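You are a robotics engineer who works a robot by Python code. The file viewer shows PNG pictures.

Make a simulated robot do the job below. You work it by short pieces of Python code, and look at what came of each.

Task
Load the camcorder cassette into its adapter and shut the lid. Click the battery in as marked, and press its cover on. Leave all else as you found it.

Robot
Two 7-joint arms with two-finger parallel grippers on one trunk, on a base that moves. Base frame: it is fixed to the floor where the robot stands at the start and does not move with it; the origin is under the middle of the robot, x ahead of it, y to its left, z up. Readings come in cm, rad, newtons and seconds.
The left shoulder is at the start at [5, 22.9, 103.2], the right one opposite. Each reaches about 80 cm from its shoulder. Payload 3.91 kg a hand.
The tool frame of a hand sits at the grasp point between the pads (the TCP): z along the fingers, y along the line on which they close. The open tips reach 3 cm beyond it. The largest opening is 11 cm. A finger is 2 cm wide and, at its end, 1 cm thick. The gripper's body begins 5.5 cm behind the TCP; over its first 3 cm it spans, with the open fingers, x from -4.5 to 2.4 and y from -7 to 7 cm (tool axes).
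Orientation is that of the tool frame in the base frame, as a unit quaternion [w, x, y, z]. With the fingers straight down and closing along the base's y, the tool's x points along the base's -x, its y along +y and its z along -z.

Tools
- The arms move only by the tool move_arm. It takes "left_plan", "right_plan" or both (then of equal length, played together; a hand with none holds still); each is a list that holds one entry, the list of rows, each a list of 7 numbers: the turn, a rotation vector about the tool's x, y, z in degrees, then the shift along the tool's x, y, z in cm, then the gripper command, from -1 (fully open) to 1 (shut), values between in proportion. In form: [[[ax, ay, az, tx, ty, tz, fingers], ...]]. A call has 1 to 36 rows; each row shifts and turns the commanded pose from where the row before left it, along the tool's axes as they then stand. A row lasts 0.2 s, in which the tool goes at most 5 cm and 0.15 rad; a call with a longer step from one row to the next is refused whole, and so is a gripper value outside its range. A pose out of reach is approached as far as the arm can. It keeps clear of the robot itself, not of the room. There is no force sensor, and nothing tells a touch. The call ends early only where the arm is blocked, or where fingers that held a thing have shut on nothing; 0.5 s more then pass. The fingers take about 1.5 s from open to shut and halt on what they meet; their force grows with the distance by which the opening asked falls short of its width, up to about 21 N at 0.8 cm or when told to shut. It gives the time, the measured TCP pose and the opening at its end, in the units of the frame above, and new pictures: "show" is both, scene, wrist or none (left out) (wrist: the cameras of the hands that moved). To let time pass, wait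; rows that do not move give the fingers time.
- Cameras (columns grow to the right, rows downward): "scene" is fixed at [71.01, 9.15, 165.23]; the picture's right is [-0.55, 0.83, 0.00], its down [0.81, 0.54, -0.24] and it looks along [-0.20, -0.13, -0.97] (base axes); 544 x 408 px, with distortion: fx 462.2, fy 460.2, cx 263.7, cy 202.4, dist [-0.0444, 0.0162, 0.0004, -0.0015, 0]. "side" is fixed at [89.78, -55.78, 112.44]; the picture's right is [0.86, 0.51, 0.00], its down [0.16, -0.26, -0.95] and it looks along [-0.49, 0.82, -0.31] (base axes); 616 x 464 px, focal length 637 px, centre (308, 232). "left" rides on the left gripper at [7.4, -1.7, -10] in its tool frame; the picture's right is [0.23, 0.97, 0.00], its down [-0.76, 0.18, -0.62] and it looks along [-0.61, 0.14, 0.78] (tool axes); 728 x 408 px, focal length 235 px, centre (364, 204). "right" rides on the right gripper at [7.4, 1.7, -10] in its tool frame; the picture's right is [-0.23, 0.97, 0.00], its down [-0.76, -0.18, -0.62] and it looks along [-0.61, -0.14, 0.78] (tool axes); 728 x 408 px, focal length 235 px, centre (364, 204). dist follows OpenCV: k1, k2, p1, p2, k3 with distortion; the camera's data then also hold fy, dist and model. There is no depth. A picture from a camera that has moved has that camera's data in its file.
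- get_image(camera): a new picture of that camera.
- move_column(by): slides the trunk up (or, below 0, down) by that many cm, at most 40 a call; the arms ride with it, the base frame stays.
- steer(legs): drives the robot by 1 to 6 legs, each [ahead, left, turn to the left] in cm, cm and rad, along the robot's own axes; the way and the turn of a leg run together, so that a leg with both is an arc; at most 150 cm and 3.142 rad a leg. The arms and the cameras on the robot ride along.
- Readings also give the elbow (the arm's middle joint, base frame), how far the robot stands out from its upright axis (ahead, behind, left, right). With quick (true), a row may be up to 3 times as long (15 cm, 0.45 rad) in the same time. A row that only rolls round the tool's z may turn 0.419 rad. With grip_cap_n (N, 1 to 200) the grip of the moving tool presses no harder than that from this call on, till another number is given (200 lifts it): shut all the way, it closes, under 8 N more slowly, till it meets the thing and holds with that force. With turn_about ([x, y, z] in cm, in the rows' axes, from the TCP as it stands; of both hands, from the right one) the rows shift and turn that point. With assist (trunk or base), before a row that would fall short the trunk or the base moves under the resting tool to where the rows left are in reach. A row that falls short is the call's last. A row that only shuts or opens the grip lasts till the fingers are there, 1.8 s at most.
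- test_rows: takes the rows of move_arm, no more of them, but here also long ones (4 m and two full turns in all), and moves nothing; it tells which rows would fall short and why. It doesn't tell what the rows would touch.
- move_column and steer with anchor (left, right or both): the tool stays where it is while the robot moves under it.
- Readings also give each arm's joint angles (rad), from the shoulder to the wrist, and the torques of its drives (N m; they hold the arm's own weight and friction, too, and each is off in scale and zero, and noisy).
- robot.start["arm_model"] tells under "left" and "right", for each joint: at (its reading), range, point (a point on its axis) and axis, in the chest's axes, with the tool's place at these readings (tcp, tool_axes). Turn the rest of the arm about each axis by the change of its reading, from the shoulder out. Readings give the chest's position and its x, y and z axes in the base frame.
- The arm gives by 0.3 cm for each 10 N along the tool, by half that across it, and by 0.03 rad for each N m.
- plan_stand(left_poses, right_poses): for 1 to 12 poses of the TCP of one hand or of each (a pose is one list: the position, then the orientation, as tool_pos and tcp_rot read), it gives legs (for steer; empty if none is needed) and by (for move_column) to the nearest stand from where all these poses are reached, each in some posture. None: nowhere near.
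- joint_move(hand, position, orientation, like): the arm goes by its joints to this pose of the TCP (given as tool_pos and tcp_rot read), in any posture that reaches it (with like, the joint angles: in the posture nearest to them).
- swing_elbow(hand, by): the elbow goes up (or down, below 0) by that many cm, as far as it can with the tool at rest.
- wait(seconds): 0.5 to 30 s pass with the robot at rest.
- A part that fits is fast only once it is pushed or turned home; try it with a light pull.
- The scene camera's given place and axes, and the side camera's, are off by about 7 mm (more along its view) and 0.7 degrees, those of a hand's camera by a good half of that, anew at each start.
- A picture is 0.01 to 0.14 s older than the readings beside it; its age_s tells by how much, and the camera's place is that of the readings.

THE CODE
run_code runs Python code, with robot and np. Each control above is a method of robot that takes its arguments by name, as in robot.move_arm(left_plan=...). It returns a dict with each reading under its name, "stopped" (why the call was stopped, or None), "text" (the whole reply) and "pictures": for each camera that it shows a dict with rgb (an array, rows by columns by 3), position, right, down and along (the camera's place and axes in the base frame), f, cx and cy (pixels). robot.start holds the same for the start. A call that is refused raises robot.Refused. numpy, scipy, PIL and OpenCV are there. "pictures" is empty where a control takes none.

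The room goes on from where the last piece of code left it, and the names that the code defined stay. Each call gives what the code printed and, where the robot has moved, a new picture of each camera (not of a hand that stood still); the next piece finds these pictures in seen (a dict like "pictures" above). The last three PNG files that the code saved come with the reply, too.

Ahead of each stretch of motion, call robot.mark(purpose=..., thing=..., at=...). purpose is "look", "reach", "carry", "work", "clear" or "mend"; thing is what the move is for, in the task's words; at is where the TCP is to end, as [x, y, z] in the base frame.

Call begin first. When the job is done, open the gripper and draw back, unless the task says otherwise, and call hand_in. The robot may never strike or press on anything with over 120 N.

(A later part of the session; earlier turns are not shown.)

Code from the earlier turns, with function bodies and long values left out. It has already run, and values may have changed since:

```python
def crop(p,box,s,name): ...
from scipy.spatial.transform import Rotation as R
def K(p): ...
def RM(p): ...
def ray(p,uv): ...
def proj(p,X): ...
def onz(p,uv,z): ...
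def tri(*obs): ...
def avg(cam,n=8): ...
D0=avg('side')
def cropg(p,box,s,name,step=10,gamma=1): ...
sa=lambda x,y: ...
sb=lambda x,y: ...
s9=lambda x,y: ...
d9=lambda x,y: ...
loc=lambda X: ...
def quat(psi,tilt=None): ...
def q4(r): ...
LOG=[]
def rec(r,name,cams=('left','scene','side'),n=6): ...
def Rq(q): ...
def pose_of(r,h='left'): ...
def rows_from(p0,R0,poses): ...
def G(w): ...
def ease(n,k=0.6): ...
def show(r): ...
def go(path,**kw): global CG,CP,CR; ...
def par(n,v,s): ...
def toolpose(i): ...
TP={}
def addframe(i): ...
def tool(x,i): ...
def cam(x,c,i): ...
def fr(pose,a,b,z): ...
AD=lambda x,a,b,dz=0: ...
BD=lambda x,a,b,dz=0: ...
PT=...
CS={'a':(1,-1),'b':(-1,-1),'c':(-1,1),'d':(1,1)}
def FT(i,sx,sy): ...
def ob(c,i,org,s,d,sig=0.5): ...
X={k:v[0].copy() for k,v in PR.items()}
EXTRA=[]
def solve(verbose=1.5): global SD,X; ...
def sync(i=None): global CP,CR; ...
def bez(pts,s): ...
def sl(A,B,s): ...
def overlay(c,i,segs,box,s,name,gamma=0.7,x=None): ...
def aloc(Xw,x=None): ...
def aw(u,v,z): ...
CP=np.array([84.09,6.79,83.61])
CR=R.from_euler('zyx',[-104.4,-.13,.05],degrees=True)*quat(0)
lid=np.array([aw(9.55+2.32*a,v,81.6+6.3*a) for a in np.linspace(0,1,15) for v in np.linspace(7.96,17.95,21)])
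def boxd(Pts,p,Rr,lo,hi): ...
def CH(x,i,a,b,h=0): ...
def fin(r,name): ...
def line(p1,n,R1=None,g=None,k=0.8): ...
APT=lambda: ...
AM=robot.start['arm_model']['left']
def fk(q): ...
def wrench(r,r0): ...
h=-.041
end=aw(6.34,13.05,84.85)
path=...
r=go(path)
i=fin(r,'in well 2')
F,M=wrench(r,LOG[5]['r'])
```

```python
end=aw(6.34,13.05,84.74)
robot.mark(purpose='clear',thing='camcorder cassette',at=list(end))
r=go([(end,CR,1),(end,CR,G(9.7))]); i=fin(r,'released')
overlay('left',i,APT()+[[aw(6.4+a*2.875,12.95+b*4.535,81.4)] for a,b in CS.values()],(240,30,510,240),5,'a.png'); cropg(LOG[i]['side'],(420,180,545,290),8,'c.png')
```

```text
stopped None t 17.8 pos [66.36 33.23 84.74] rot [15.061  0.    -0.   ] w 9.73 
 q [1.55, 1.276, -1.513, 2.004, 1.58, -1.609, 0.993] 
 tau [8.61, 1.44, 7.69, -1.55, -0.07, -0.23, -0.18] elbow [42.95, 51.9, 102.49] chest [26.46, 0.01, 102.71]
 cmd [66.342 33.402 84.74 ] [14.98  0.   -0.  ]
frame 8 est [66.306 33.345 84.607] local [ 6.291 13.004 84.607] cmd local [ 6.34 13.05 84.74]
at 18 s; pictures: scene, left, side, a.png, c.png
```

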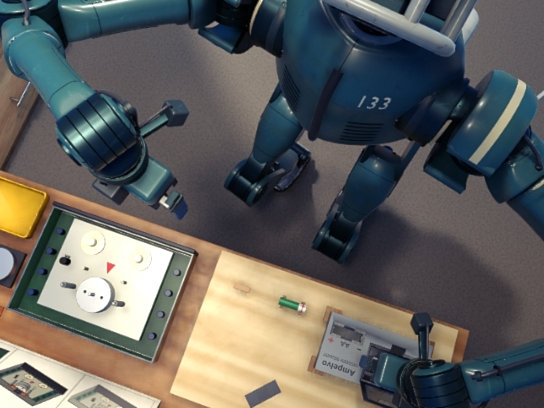

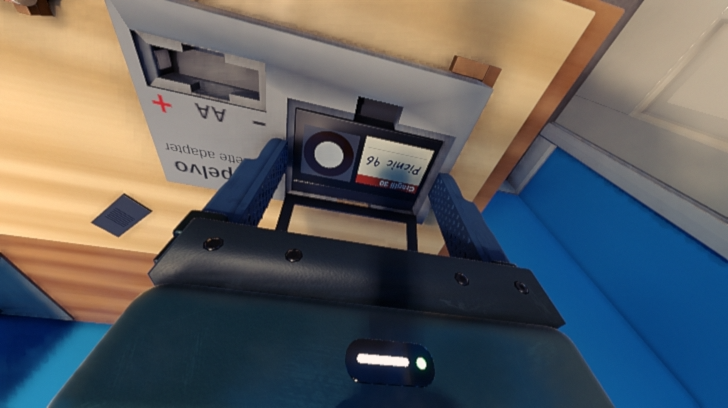

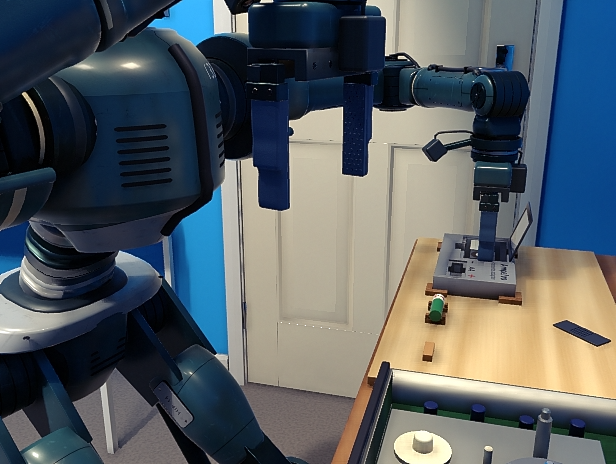

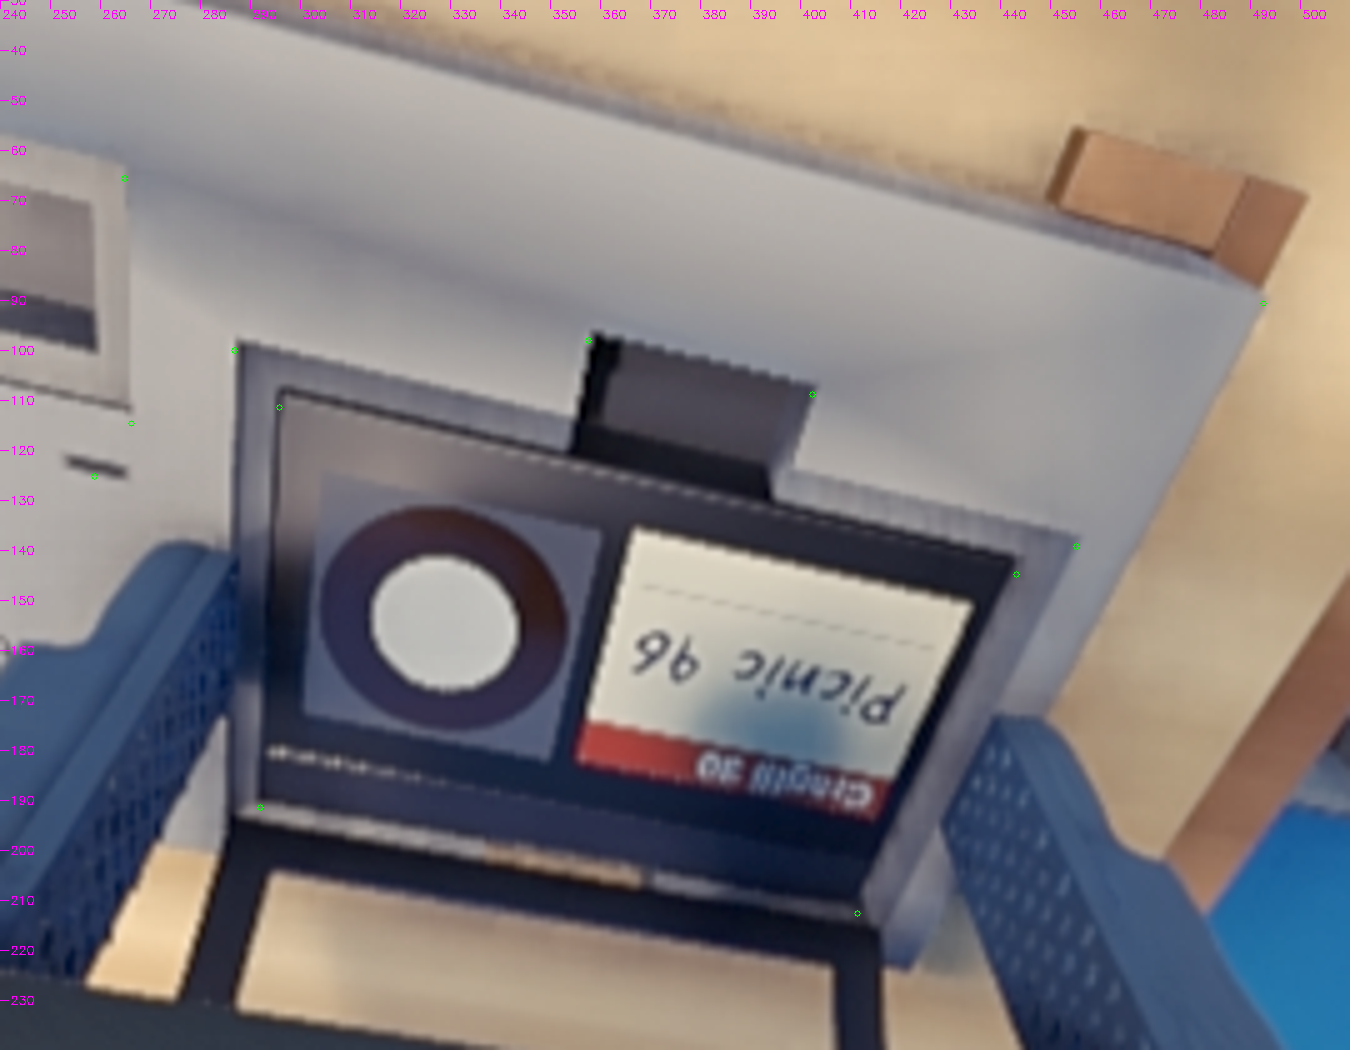

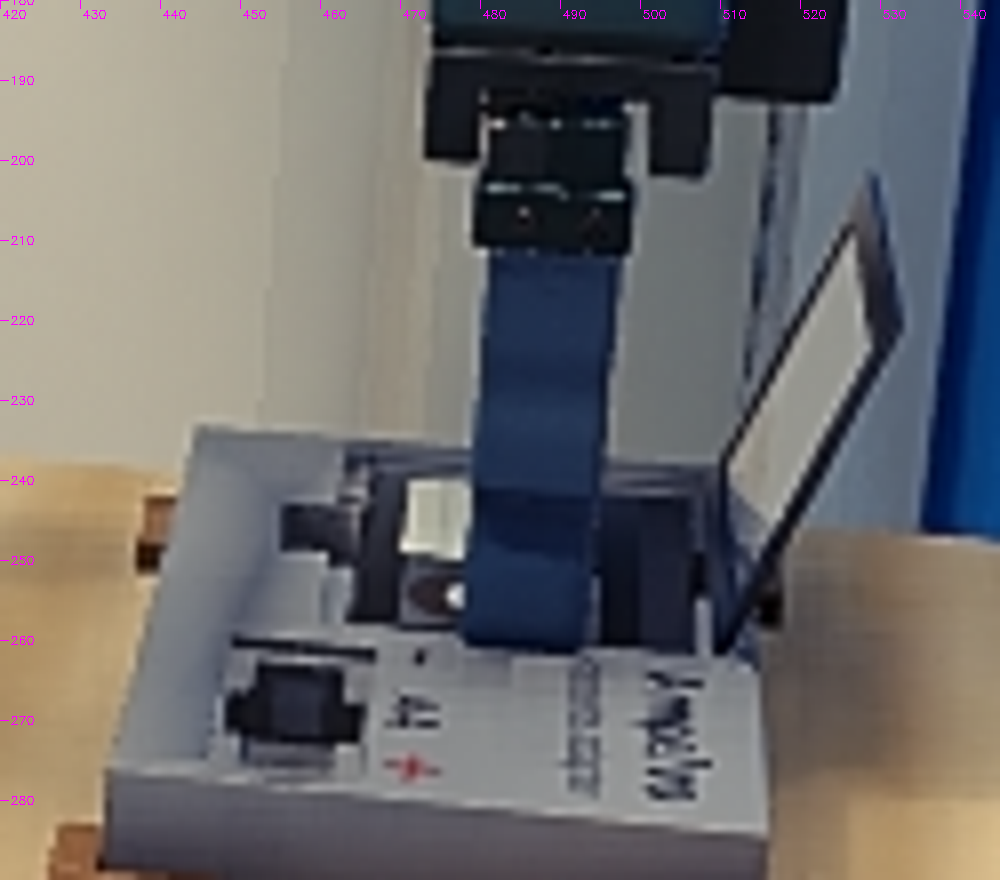

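```python
ob('left',7,(240,30),5,{'wnr':(235,338),'wnl':(1074,533),'n1':(589,326),'n2':(811,379),'nl':(1255,293),'minus':(96,463),'recnl':(126,164),'recfl':(130,408),'baynl':(91,202),'bayfl':(96,350)})
ob('left',8,(240,30),5,{'wnr':(236,339),'wnl':(1080,536),'n1':(591,330),'n2':(816,384),'nl':(1266,295),'minus':(96,466),'recnl':(127,164),'recfl':(132,411),'baynl':(92,203),'bayfl':(98,354)})
par('c3',[6.4,12.95,-.2,0,0,0],[.3,.3,.5,.05,.05,.03])
for nm,(a,b) in CS.items():
    PT['c3'+nm]=lambda x,a=a,b=b:AD(x,*(x['c3'][:3]+R.from_rotvec(x['c3'][3:]).apply([a*x['cd'][0]/2,b*x['cd'][1]/2,0])))
ob('left',8,(240,30),5,{'c3b':(280,392),'c3c':(1019,560),'c3d':(857,905),'c3a':(258,797)})
solve(1.0)
for k in ('z0','ad','add','well','c3','rec','bay','T8'): print(k,X[k],SD[k])
ZT=X['z0'][0]+X['add'][2]; PSI=np.degrees(X['ad'][2]); print(ZT,PSI,[aloc(tool(X,j)[0]) for j in (5,6,7,8)])
from scipy.interpolate import CubicSpline
HU,HZ=9.65,81.5
uz=[(6.3,85.3),(6.4,87.0),(7.0,89.2),(8.4,91.1),(10.4,92.1),(12.5,92.2),(13.9,91.5),(14.2,90.4),(13.6,89.7),(12.6,89.6),(11.6,89.6)]
arc=[]
for a in [90,79,68,57,46,35,25,16,9,4,1]:
    rho=5.1+1.1*(1-a/90); A=np.radians(a)
    arc.append((HU-rho*np.cos(A)+.1*np.sin(A)+0.96,HZ+rho*np.sin(A)+.1*np.cos(A)+3))
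arc+=[(4.4,84.45),(4.4,84.25),(4.4,84.2)]
ws=[9.7,8.6,7.3,6,4.8,3.6]
path=[(aw(u,13.0,z),CR,G(ws[min(k,5)])) for k,(u,z) in enumerate(uz+arc)]
for p,Rr,g in path: print(aloc(p),round(boxd(lid,p,Rr,[-1.0,-6.6,-6],[1.0,6.6,3]),2))
print(robot.test_rows(left_plan=[rows_from(CP,CR,path)])['text'])
```

```text
rms 0.5066001899155403
('scene', 2, 'c2b') [-0.297  1.03 ]
z0 [79.149] [0.072]
ad [63.616 19.148  0.263] [0.038 0.038 0.002]
add [10.248 18.626  2.459] [0.041 0.05  0.045]
well [ 2.937  7.943 17.94 ] [0.018 0.033 0.049]
c3 [ 6.336 12.92  -0.209 -0.004 -0.005 -0.002] [0.037 0.041 0.069 0.013 0.012 0.006]
rec [2.744 3.787 2.474 6.085] [0.02  0.029 0.017 0.025]
bay [2.757 3.795 1.496 5.167 0.265] [0.022 0.031 0.017 0.026 0.038]
T8 [ 0.094  0.007  0.045 -0.    -0.     0.001] [0.033 0.03  0.037 0.001 0.001 0.001]
81.60805024188649 15.043857728155766 [array([ 6.28 , 12.894, 86.567]), array([ 6.267, 12.855, 85.574]), array([ 6.366, 13.037, 84.778]), array([ 6.375, 12.995, 84.652])]
[ 6.3 13.  85.3] 2.35
[ 6.4 13.  87. ] 2.84
[ 7.  13.  89.2] 3.04
[ 8.4 13.  91.1] 2.38
[10.4 13.  92.1] 1.29
[12.5 13.  92.2] 1.3
[13.9 13.  91.5] 1.2
[14.2 13.  90.4] 1.34
[13.6 13.  89.7] 0.74
[12.6 13.  89.6] 0.0
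[11.6 13.  89.6] 0.0
[10.71 13.   89.6 ] 0.0
[ 9.709 13.    89.657] 0.66
[ 8.691 13.    89.515] 1.56
[ 7.697 13.    89.17 ] 2.38
[ 6.766 13.    88.625] 3.06
[ 5.939 13.    87.893] 3.58
[ 5.31  13.    87.082] 3.9
[ 4.866 13.    86.251] 4.02
[ 4.611 13.    85.551] 4.04
[ 4.481 13.    85.029] 4.08
[ 4.425 13.    84.708] 4.12
[ 4.4  13.   84.45] 4.14
[ 4.4  13.   84.25] 4.14
[ 4.4 13.  84.2] 4.14
every row is in reach
at 18 s; pictures: scene, side
```

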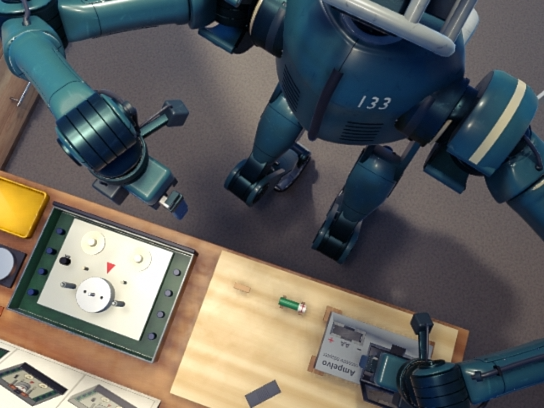

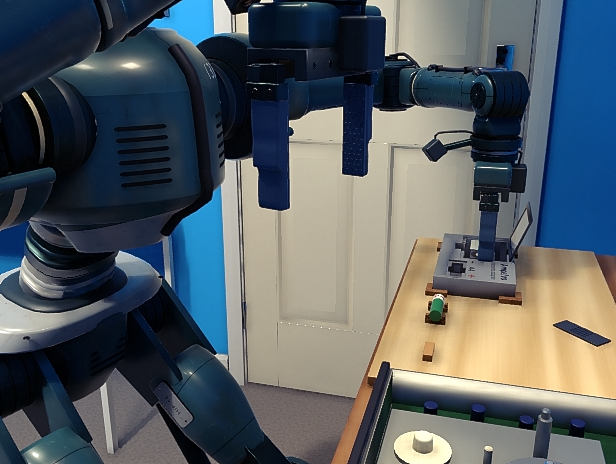

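```python
for k in (3,4,5,6): path[k]=(path[k][0]+[0,0,.3],)+path[k][1:]
robot.mark(purpose='reach',thing='adapter lid',at=list(path[8][0]))
r=go(path[:9]); i=fin(r,'behind lid'); cropg(LOG[i]['side'],(420,150,565,290),6,'b.png')
if r['stopped'] is None:
    robot.mark(purpose='work',thing='adapter lid',at=list(path[-1][0]))
    r=go(path[9:]); i=fin(r,'lid pressed'); wrench(r,LOG[8]['r'])
    overlay('left',i,APT(),(240,50,510,260),5,'a.png'); cropg(LOG[i]['side'],(420,180,545,290),8,'c.png')
```

```text
stopped None t 20.0 pos [73.42 35.2  89.68] rot [15.06  -0.015 -0.114] w 3.62 
 q [1.66, 1.11, -1.492, 1.674, 1.625, -1.721, 0.836] 
 tau [11.63, 0.33, 8.42, -1.93, -0.12, -0.29, -0.12] elbow [47.11, 49.73, 103.92] chest [26.69, 0.03, 102.52]
 cmd [73.376 35.233 89.7  ] [14.98  0.   -0.  ]
frame 9 est [73.41  35.235 89.686] local [13.633 12.993 89.686] cmd local [13.6 13.  89.7]
stopped None t 23.4 pos [64.52 32.82 84.58] rot [15.061 -0.341  0.045] w 3.63 
 q [1.532, 1.316, -1.513, 2.086, 1.569, -1.59, 1.037] 
 tau [5.19, 0.22, 5.07, -1.92, -0.2, 0.06, -0.23] elbow [41.68, 52.17, 103.0] chest [26.52, -0.07, 103.19]
 cmd [64.491 32.845 84.2  ] [14.98  0.   -0.  ]
frame 10 est [64.514 32.786 84.622] local [ 4.407 12.937 84.622] cmd local [ 4.4 13.  84.2]
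F(u,v,z) [-3.885  3.142 10.473] M [-0.411 -0.467  0.049]
at 23 s; pictures: scene, left, side, b.png, a.png, c.png
```

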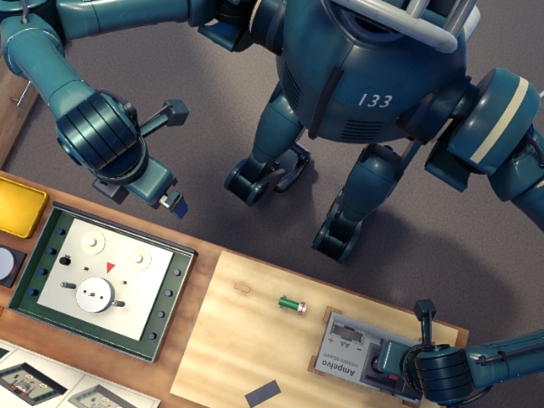

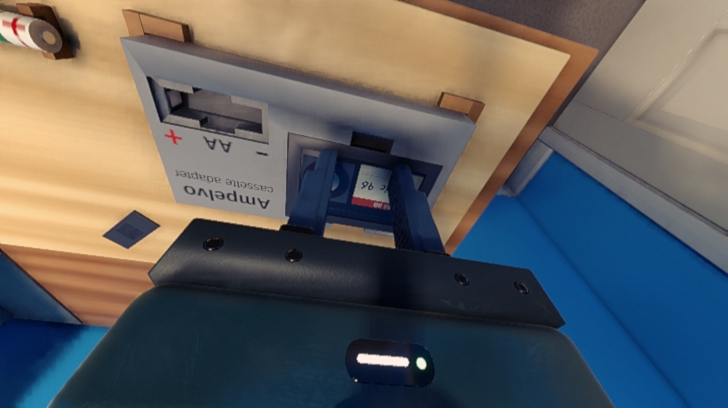

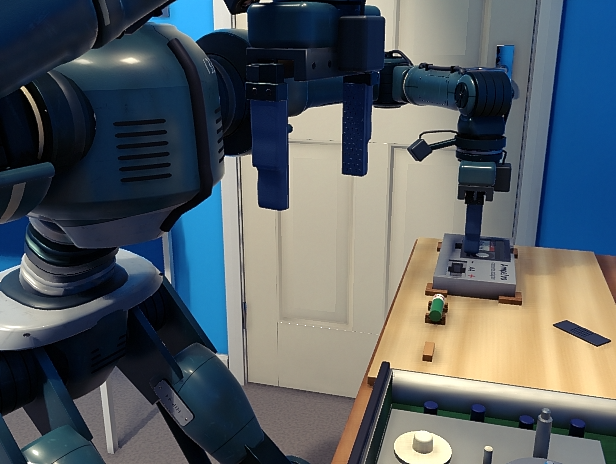

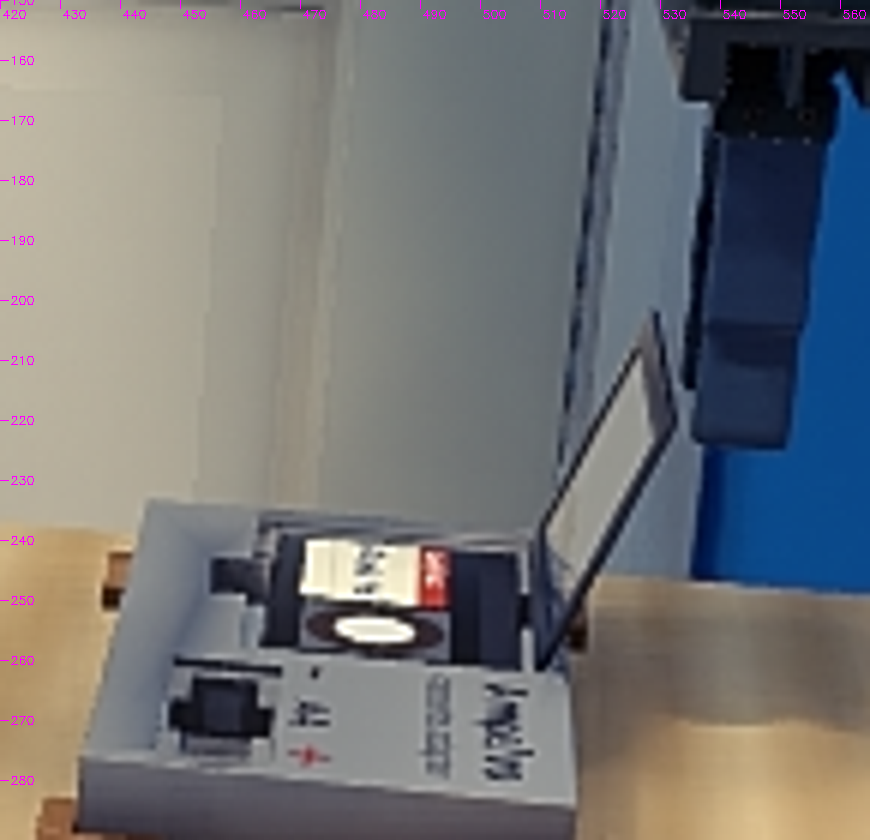

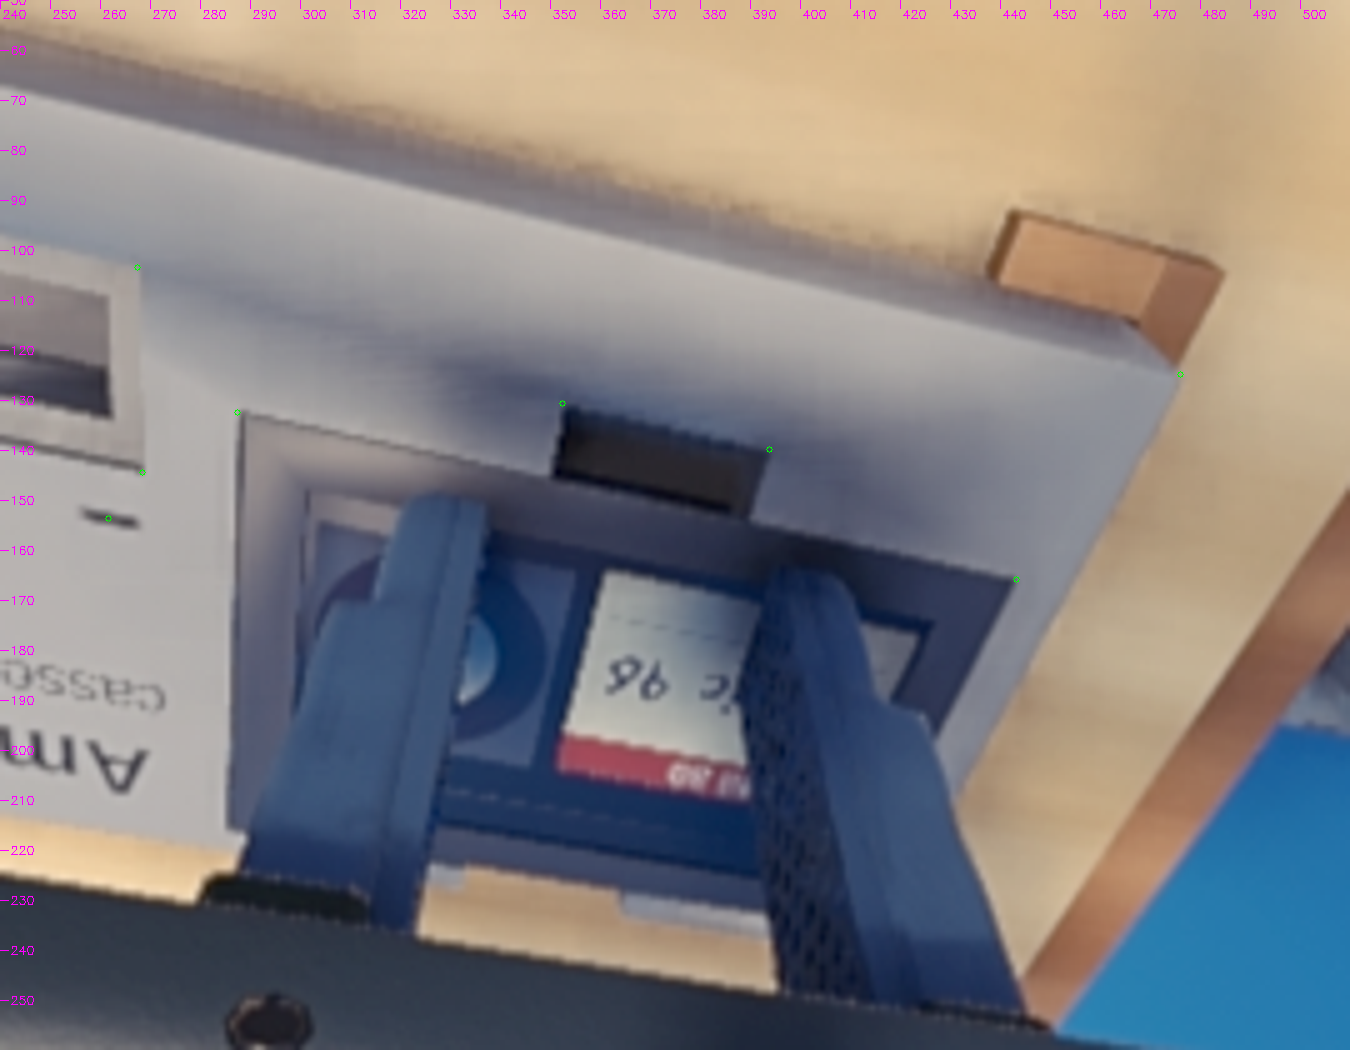

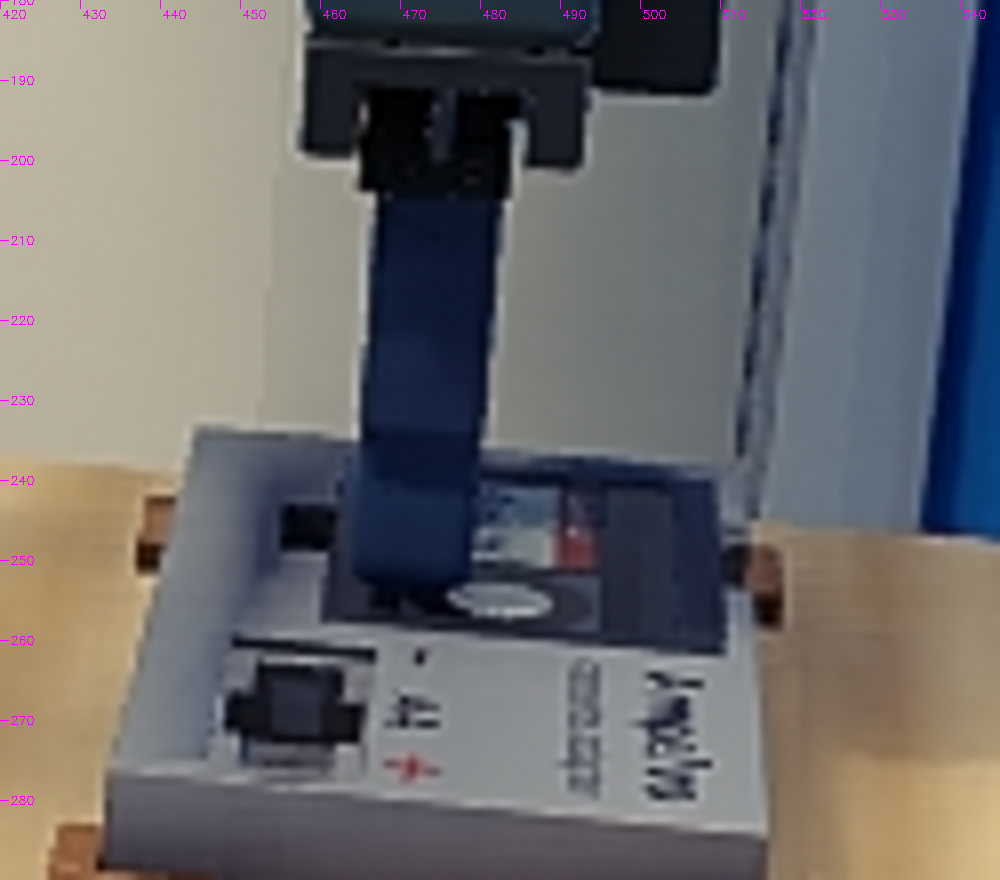

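```python
ob('left',10,(240,50),5,{'wnr':(240,410),'wnl':(1017,578),'n1':(564,403),'n2':(771,450),'nl':(1180,372),'minus':(110,519),'recnl':(140,266),'recfl':(143,470),'baynl':(109,296),'bayfl':(113,419)})
EXTRA.append(lambda x:(tool(x,10)[0][2]-x['fing'][1]-x['z0'][0]-x['add'][2])/.05)
solve(1.0); ZT=X['z0'][0]+X['add'][2]; print(ZT,aloc(tool(X,10)[0]))
def onu(p,uv,u):
    o,v=ray(p,uv); a=aloc(o); b=aloc(o+v)-a; return a+b*(u-a[0])/b[0]
def onv(p,uv,vv):
    o,v=ray(p,uv); a=aloc(o); b=aloc(o+v)-a; return a+b*(vv-a[1])/b[1]
p=cam(X,'left',5); f6=lambda x,y:(100+x/6,y/6)
for uv in [(628,303),(853,360),(662,478),(868,528),(664,517),(868,566)]: print('notch',aloc(onz(p,f6(*uv),ZT-.265)))
for uv in [(600,420),(1028,523),(567,411)]: print('floor',onu(p,f6(*uv),3.505))
cropg(LOG[10]['left'],(0,0,100,75),12,'a.png',gamma=0.8); cropg(LOG[10]['left'],(110,25,290,165),7,'b.png',gamma=0.7); cropg(D0,(415,285,460,330),20,'c.png',step=5)
```

```text
rms 0.5003557362672507
('scene', 2, 'c2b') [-0.298  1.041]
81.61609514963689 [ 4.418 12.912 84.64 ]
notch [ 1.999  2.742 81.351]
notch [ 2.009  4.755 81.351]
notch [ 3.504  2.797 81.351]
notch [ 3.525  4.771 81.351]
notch [ 3.882  2.755 81.351]
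notch [ 3.905  4.74  81.351]
floor [ 3.505  1.509 79.941]
floor [ 3.505  5.966 80.005]
floor [ 3.505  1.16  79.9  ]
at 23 s; pictures: a.png, b.png, c.png
```

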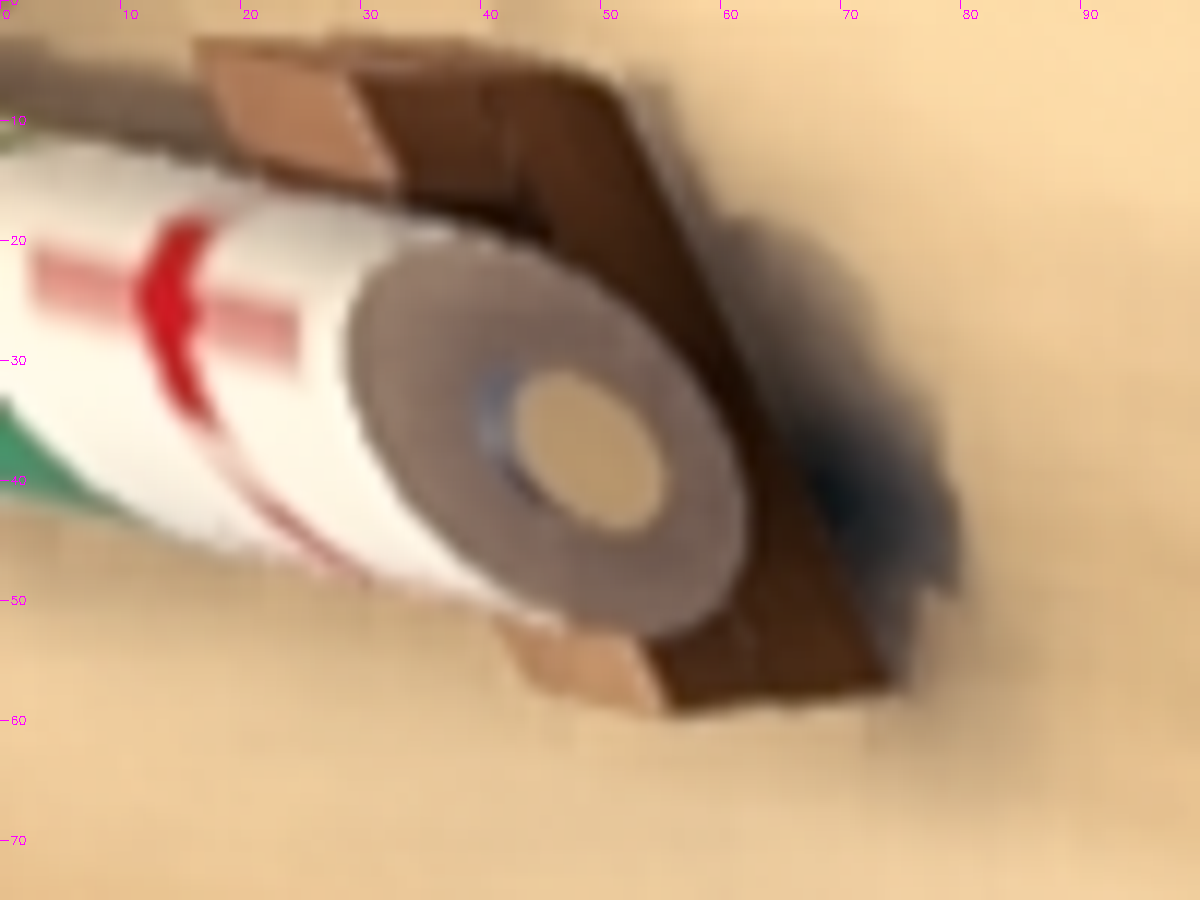

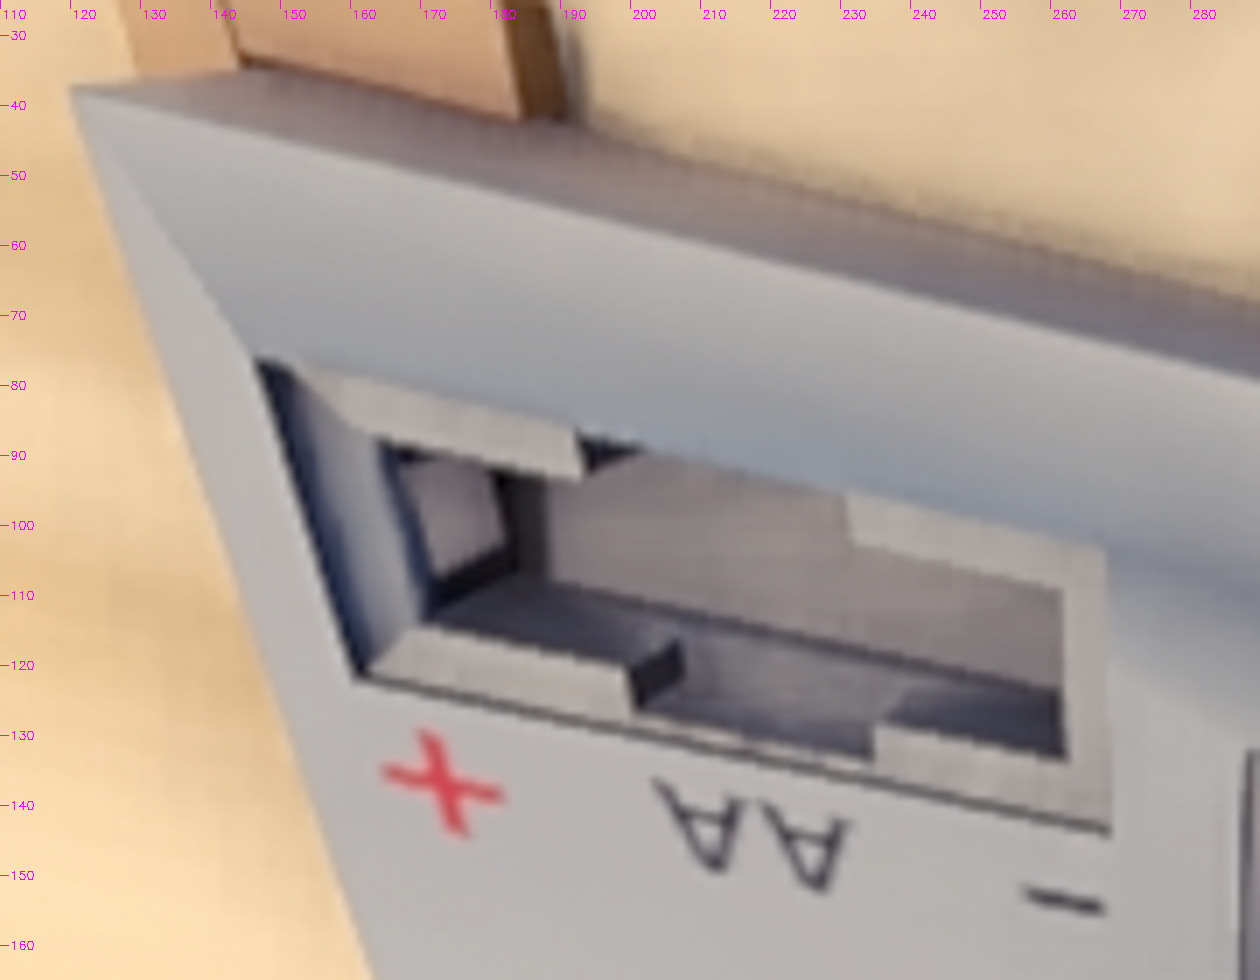

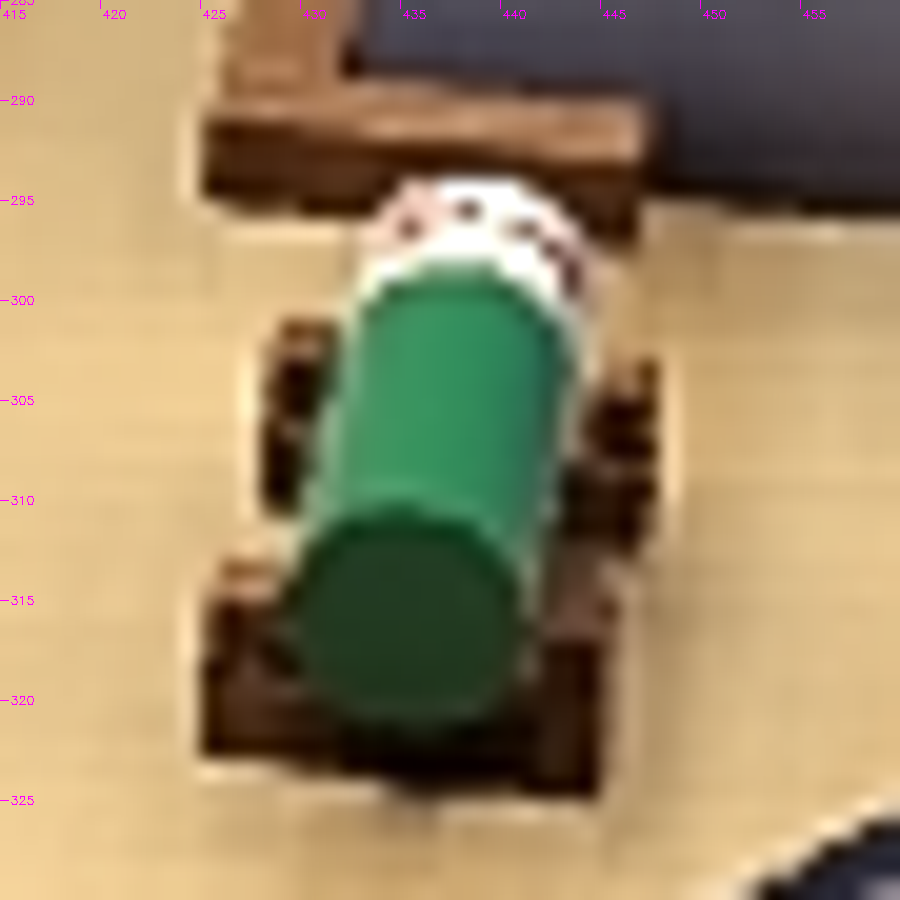

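```python
ob('left',10,(110,25),7,{'nr':(69,91),'recnr':(252,355),'recfr':(355,681),'plus':(443,783),'baynr':(374,435),'bayfr':(422,621)})
par('bat',[0.9,-6.8,80.4,5.05,0],[1,1,1,.1,.02])
BT=lambda x,t:fr(x['ad'],x['bat'][0]-t*x['bat'][4],x['bat'][1]+t,x['bat'][2])
PT['nub']=lambda x:BT(x,x['bat'][3]/2);PT['bneg']=lambda x:BT(x,-x['bat'][3]/2)
ob('left',10,(0,0),12,{'nub':(591,451)});ob('left',1,(185,50),7,{'nub':(974,192)},1)
ob('side',0,(415,285),20,{'bneg':(408,618)});ob('left',1,(185,50),7,{'bneg':(630,205)},1);ob('left',2,(175,0),6,{'bneg':(386,412)},1.5);ob('scene',0,(195,275),10,{'bneg':(846,254)})
solve(1.0); ZT=X['z0'][0]+X['add'][2]; PSI=np.degrees(X['ad'][2])
for k in ('z0','ad','add','rec','bay','bat','cov','covd'): print(k,X[k],SD[k])
b=X['bat']; RB=quat(PSI)
pre=aw(b[0],b[1],b[2]+3+1.3)
ctrl=[CP,CP+[0,0,4.5],aw(3,6,88),aw(b[0],b[1],88),aw(b[0],b[1],87.5),pre]
path=[(bez(ctrl,s),RB,G(3.6 if k<2 else min(6.4,3.6+.7*(k-1)))) for k,s in enumerate(ease(12))]
print(np.array([aloc(p[0]) for p in path]))
more=[(aw(b[0],b[1],83.2),RB,0)]+[(aw(b[0]+1.8*s,b[1]+10.6*s,87),quat(PSI-180*s),0) for s in (.25,.5,.75,1)]+[(aw(2.75,3.8,84.3),quat(PSI-180),0),([82.2,16.9,82.2],quat(-119.4),0)]
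print(robot.test_rows(left_plan=[rows_from(CP,CR,path+more)])['text'])
```

```text
rms 0.5139193558477866
('scene', 2, 'c2b') [-0.315  1.051]
('left', 2, 'bneg') [0.793 0.894]
z0 [79.154] [0.07]
ad [63.614 19.185  0.263] [0.034 0.034 0.002]
add [10.229 18.597  2.458] [0.039 0.046 0.044]
rec [2.733 3.744 2.477 6.092] [0.016 0.022 0.015 0.021]
bay [2.747 3.755 1.491 5.167 0.278] [0.019 0.025 0.015 0.022 0.034]
bat [ 1.12  -6.998 80.406  4.996  0.   ] [0.033 0.045 0.08  0.071 0.01 ]
cov [82.243 16.911  1.058] [0.045 0.046 0.008]
covd [2.336 5.981 0.159] [0.046 0.046 0.046]
[[ 4.374 12.82  85.115]
 [ 4.242 12.127 86.134]
 [ 3.951 10.529 86.988]
 [ 3.493  7.904 87.549]
 [ 2.919  4.483 87.806]
 [ 2.323  0.806 87.81 ]
 [ 1.806 -2.476 87.608]
 [ 1.437 -4.879 87.226]
 [ 1.229 -6.265 86.676]
 [ 1.143 -6.843 85.999]
 [ 1.122 -6.987 85.292]
 [ 1.12  -6.998 84.706]]
every row is in reach
at 23 s; pictures: scene, side
```

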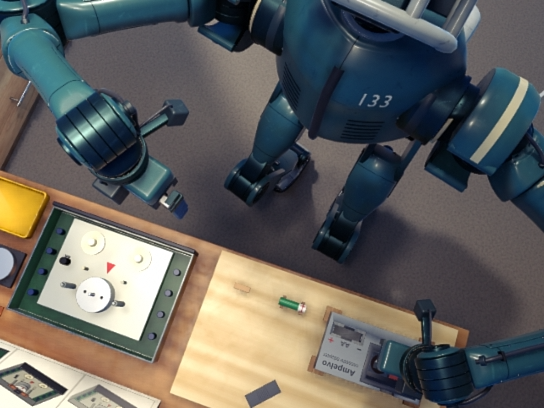

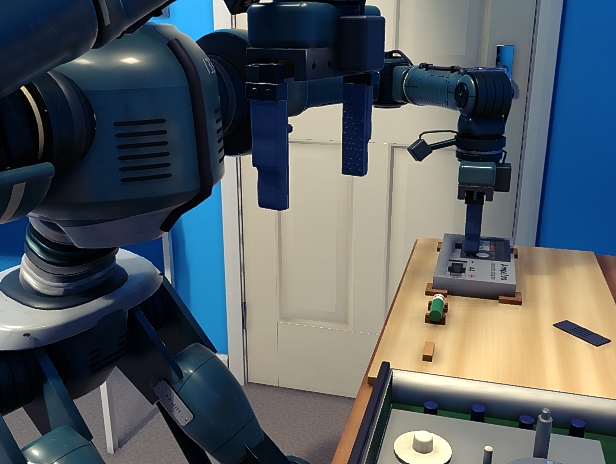

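```python
end=aw(b[0]-.04,b[1]+.02,83.27)
ctrl=[CP,CP+[0,0,4.5],aw(3,6,88),aw(b[0],b[1],88),aw(b[0],b[1],88),aw(b[0],b[1],86.5),end]
path=[(bez(ctrl,s),RB,G(3.6 if k<2 else min(6.4,3.6+.7*(k-1)))) for k,s in enumerate(ease(14,.9))]
robot.mark(purpose='reach',thing='battery',at=list(end))
r=go(path); i=fin(r,'at battery')
def circ(c,rad,n=24): return [aw(c[0]+rad*np.cos(a),c[1],c[2]+rad*np.sin(a)) for a in np.linspace(0,2*np.pi,n)]
overlay('left',i,APT()+[circ([b[0],b[1]-2.5,b[2]],.7),circ([b[0],b[1]+2.38,b[2]],.7),circ([b[0],b[1]+2.5,b[2]],.27)],(290,125,450,215),8,'a.png')
overlay('left',i,APT(),(440,120,720,280),5,'b.png'); cropg(LOG[i]['side'],(410,225,530,335),9,'c.png')
```

```text
stopped None t 26.7 pos [66.43 12.63 83.14] rot [15.06   0.015  0.114] w 6.44 
 q [1.539, 0.696, -1.569, 2.004, 1.539, -1.566, 1.574] 
 tau [11.72, 0.07, 7.94, -1.83, -0.15, -0.15, -0.2] elbow [56.86, 40.99, 102.49] chest [26.57, -0.04, 103.18]
 cmd [66.472 12.729 83.27 ] [15.08  0.   -0.  ]
frame 11 est [66.516 12.654 83.147] local [ 1.103 -7.062 83.147] cmd local [ 1.08  -6.978 83.27 ]
at 27 s; pictures: scene, left, side, a.png, b.png, c.png
```

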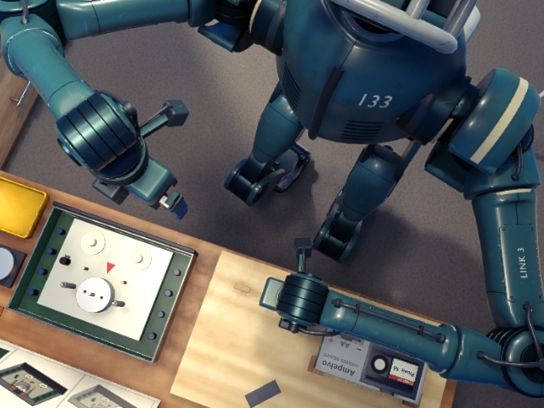

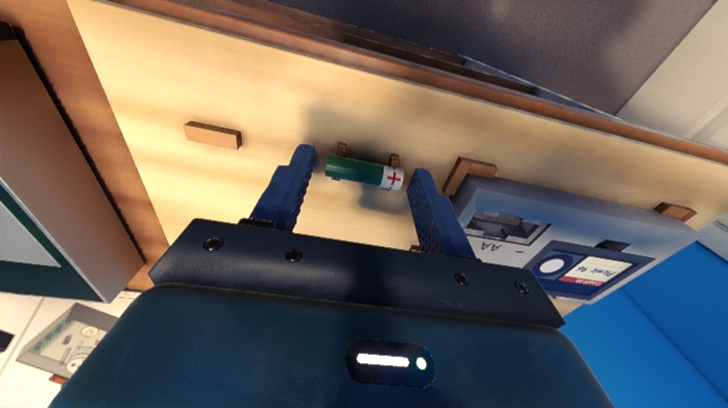

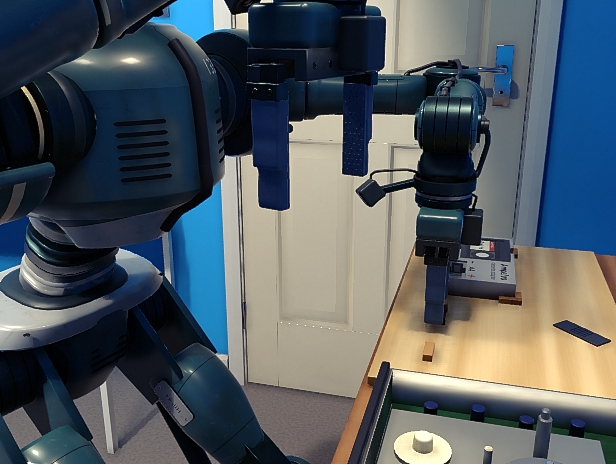

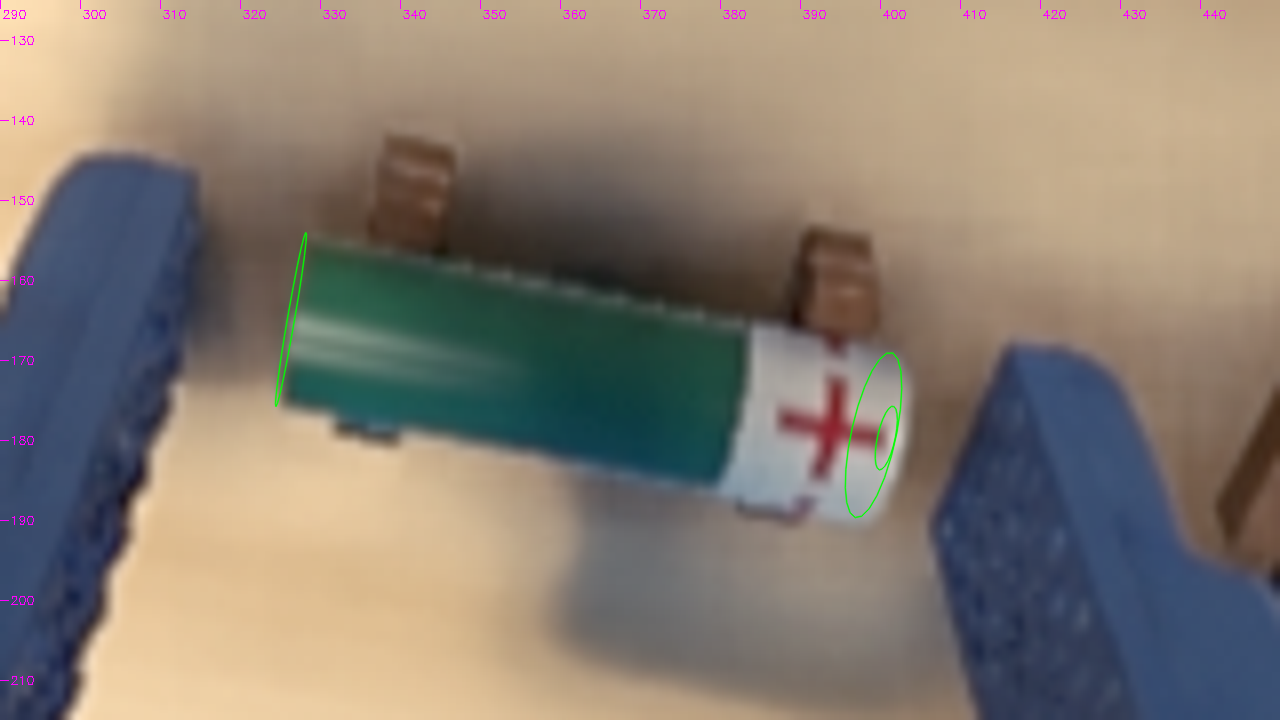

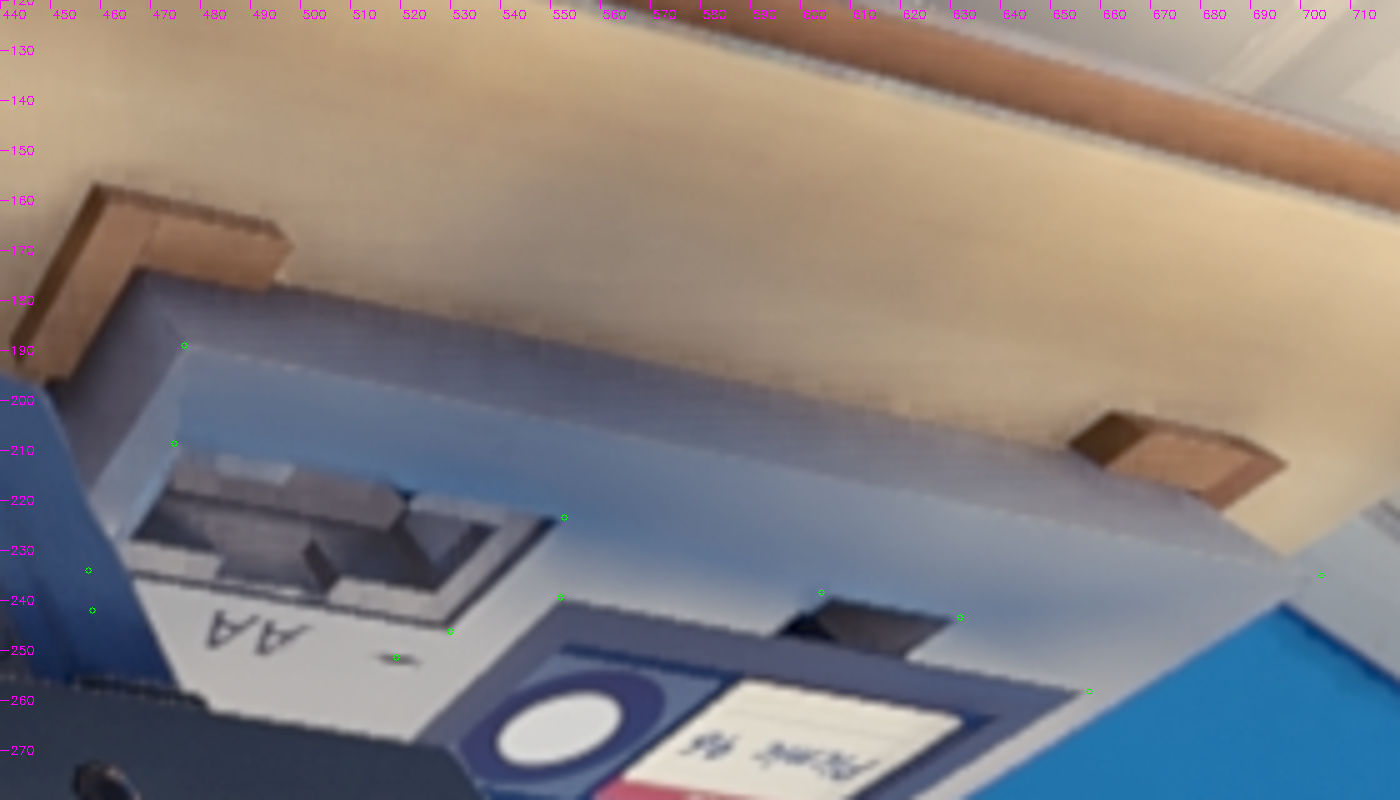

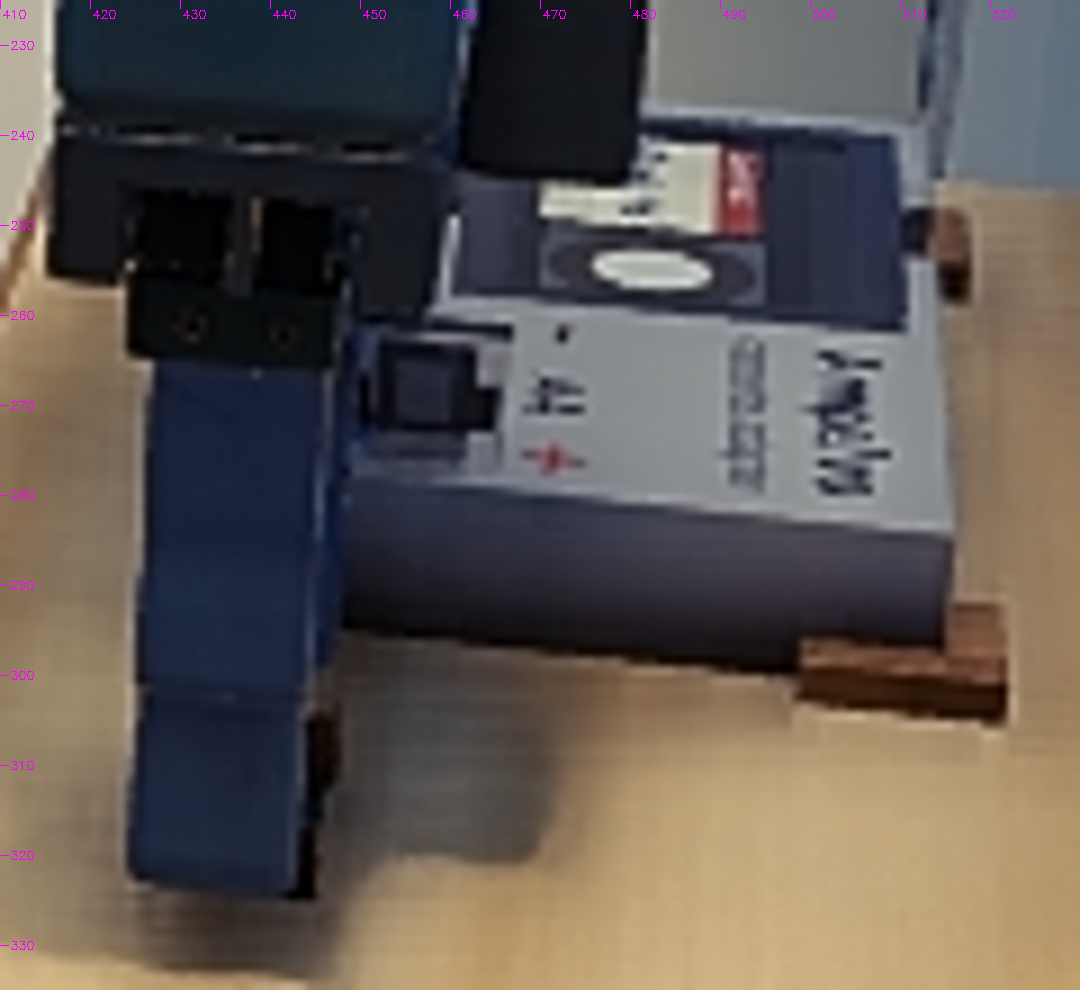

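```python
robot.mark(purpose='reach',thing='battery',at=list(CP))
r=go([(CP,CR,1)],grip_cap_n=12); i=fin(r,'grip battery'); cropg(LOG[i]['left'],(290,125,450,215),8,'b.png',gamma=.7)
if 4.6<r['left_grip_width']<5.3:
    n=28; end=aw(2.72,3.78,85.3)
    ctrl=[CP,CP+[0,0,5],aw(1.5,-5,87.3),aw(2.72,3.78,87.8),end]
    path=[]
    for k,s in enumerate(ease(n,0.0)):
        t=np.clip((k+1-2)/25,0,1); t=0.7*t+0.3*(3*t*t-2*t**3)
        path.append((bez(ctrl,s),quat(PSI-180*t),1))
    print(np.array([aloc(p[0]) for p in path])[::2]); print(np.abs(np.array(rows_from(CP,CR,path))).max(0))
    robot.mark(purpose='carry',thing='battery',at=list(aw(2.74,3.75,84.65)))
    r=go(path); i=fin(r,'above bay')
    BAY=lambda:[[PT['bay'+k](X)] for k in('nr','nl','fl','fr')]
    overlay('left',i,APT()+BAY(),(270,105,470,225),7,'a.png'); cropg(LOG[i]['side'],(420,215,520,305),10,'c.png')
```

```text
stopped None t 27.8 pos [66.44 12.62 83.13] rot [15.06   0.015  0.114] w 4.96 
 q [1.539, 0.696, -1.569, 2.002, 1.539, -1.566, 1.574] 
 tau [12.25, 0.56, 8.04, -1.52, -0.11, -0.2, -0.16] elbow [56.86, 40.99, 102.49] chest [26.57, -0.04, 103.18]
 cmd [66.472 12.729 83.27 ] [15.08  0.   -0.  ]
frame 12 est [66.526 12.644 83.136] local [ 1.11  -7.074 83.136] cmd local [ 1.08  -6.978 83.27 ]
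[[ 1.083 -6.962 83.94 ]
 [ 1.111 -6.821 85.037]
 [ 1.167 -6.51  85.857]
 [ 1.252 -6.014 86.45 ]
 [ 1.365 -5.329 86.859]
 [ 1.504 -4.462 87.12 ]
 [ 1.664 -3.437 87.259]
 [ 1.839 -2.286 87.299]
 [ 2.023 -1.057 87.251]
 [ 2.206  0.189 87.121]
 [ 2.379  1.382 86.908]
 [ 2.53   2.434 86.601]
 [ 2.646  3.249 86.185]
 [ 2.711  3.716 85.635]]
[0.    0.    8.278 0.626 0.395 0.67  1.   ]
stopped None t 33.9 pos [65.35 23.32 85.35] rot [-164.599   -0.031   -0.227] w 4.96 
 q [1.525, 1.051, -1.482, 2.11, 1.576, -1.621, -1.812] 
 tau [10.28, 1.07, 7.76, -1.77, -0.19, -0.19, -0.12] elbow [49.28, 48.64, 102.71] chest [26.64, -0.1, 103.4]
 cmd [65.256 23.543 85.3  ] [-164.92    0.     -0.  ]
frame 13 est [65.294 23.491 85.319] local [ 2.743  3.72  85.319] cmd local [ 2.72  3.78 85.3 ]
at 34 s; pictures: scene, left, side, b.png, a.png, c.png
```

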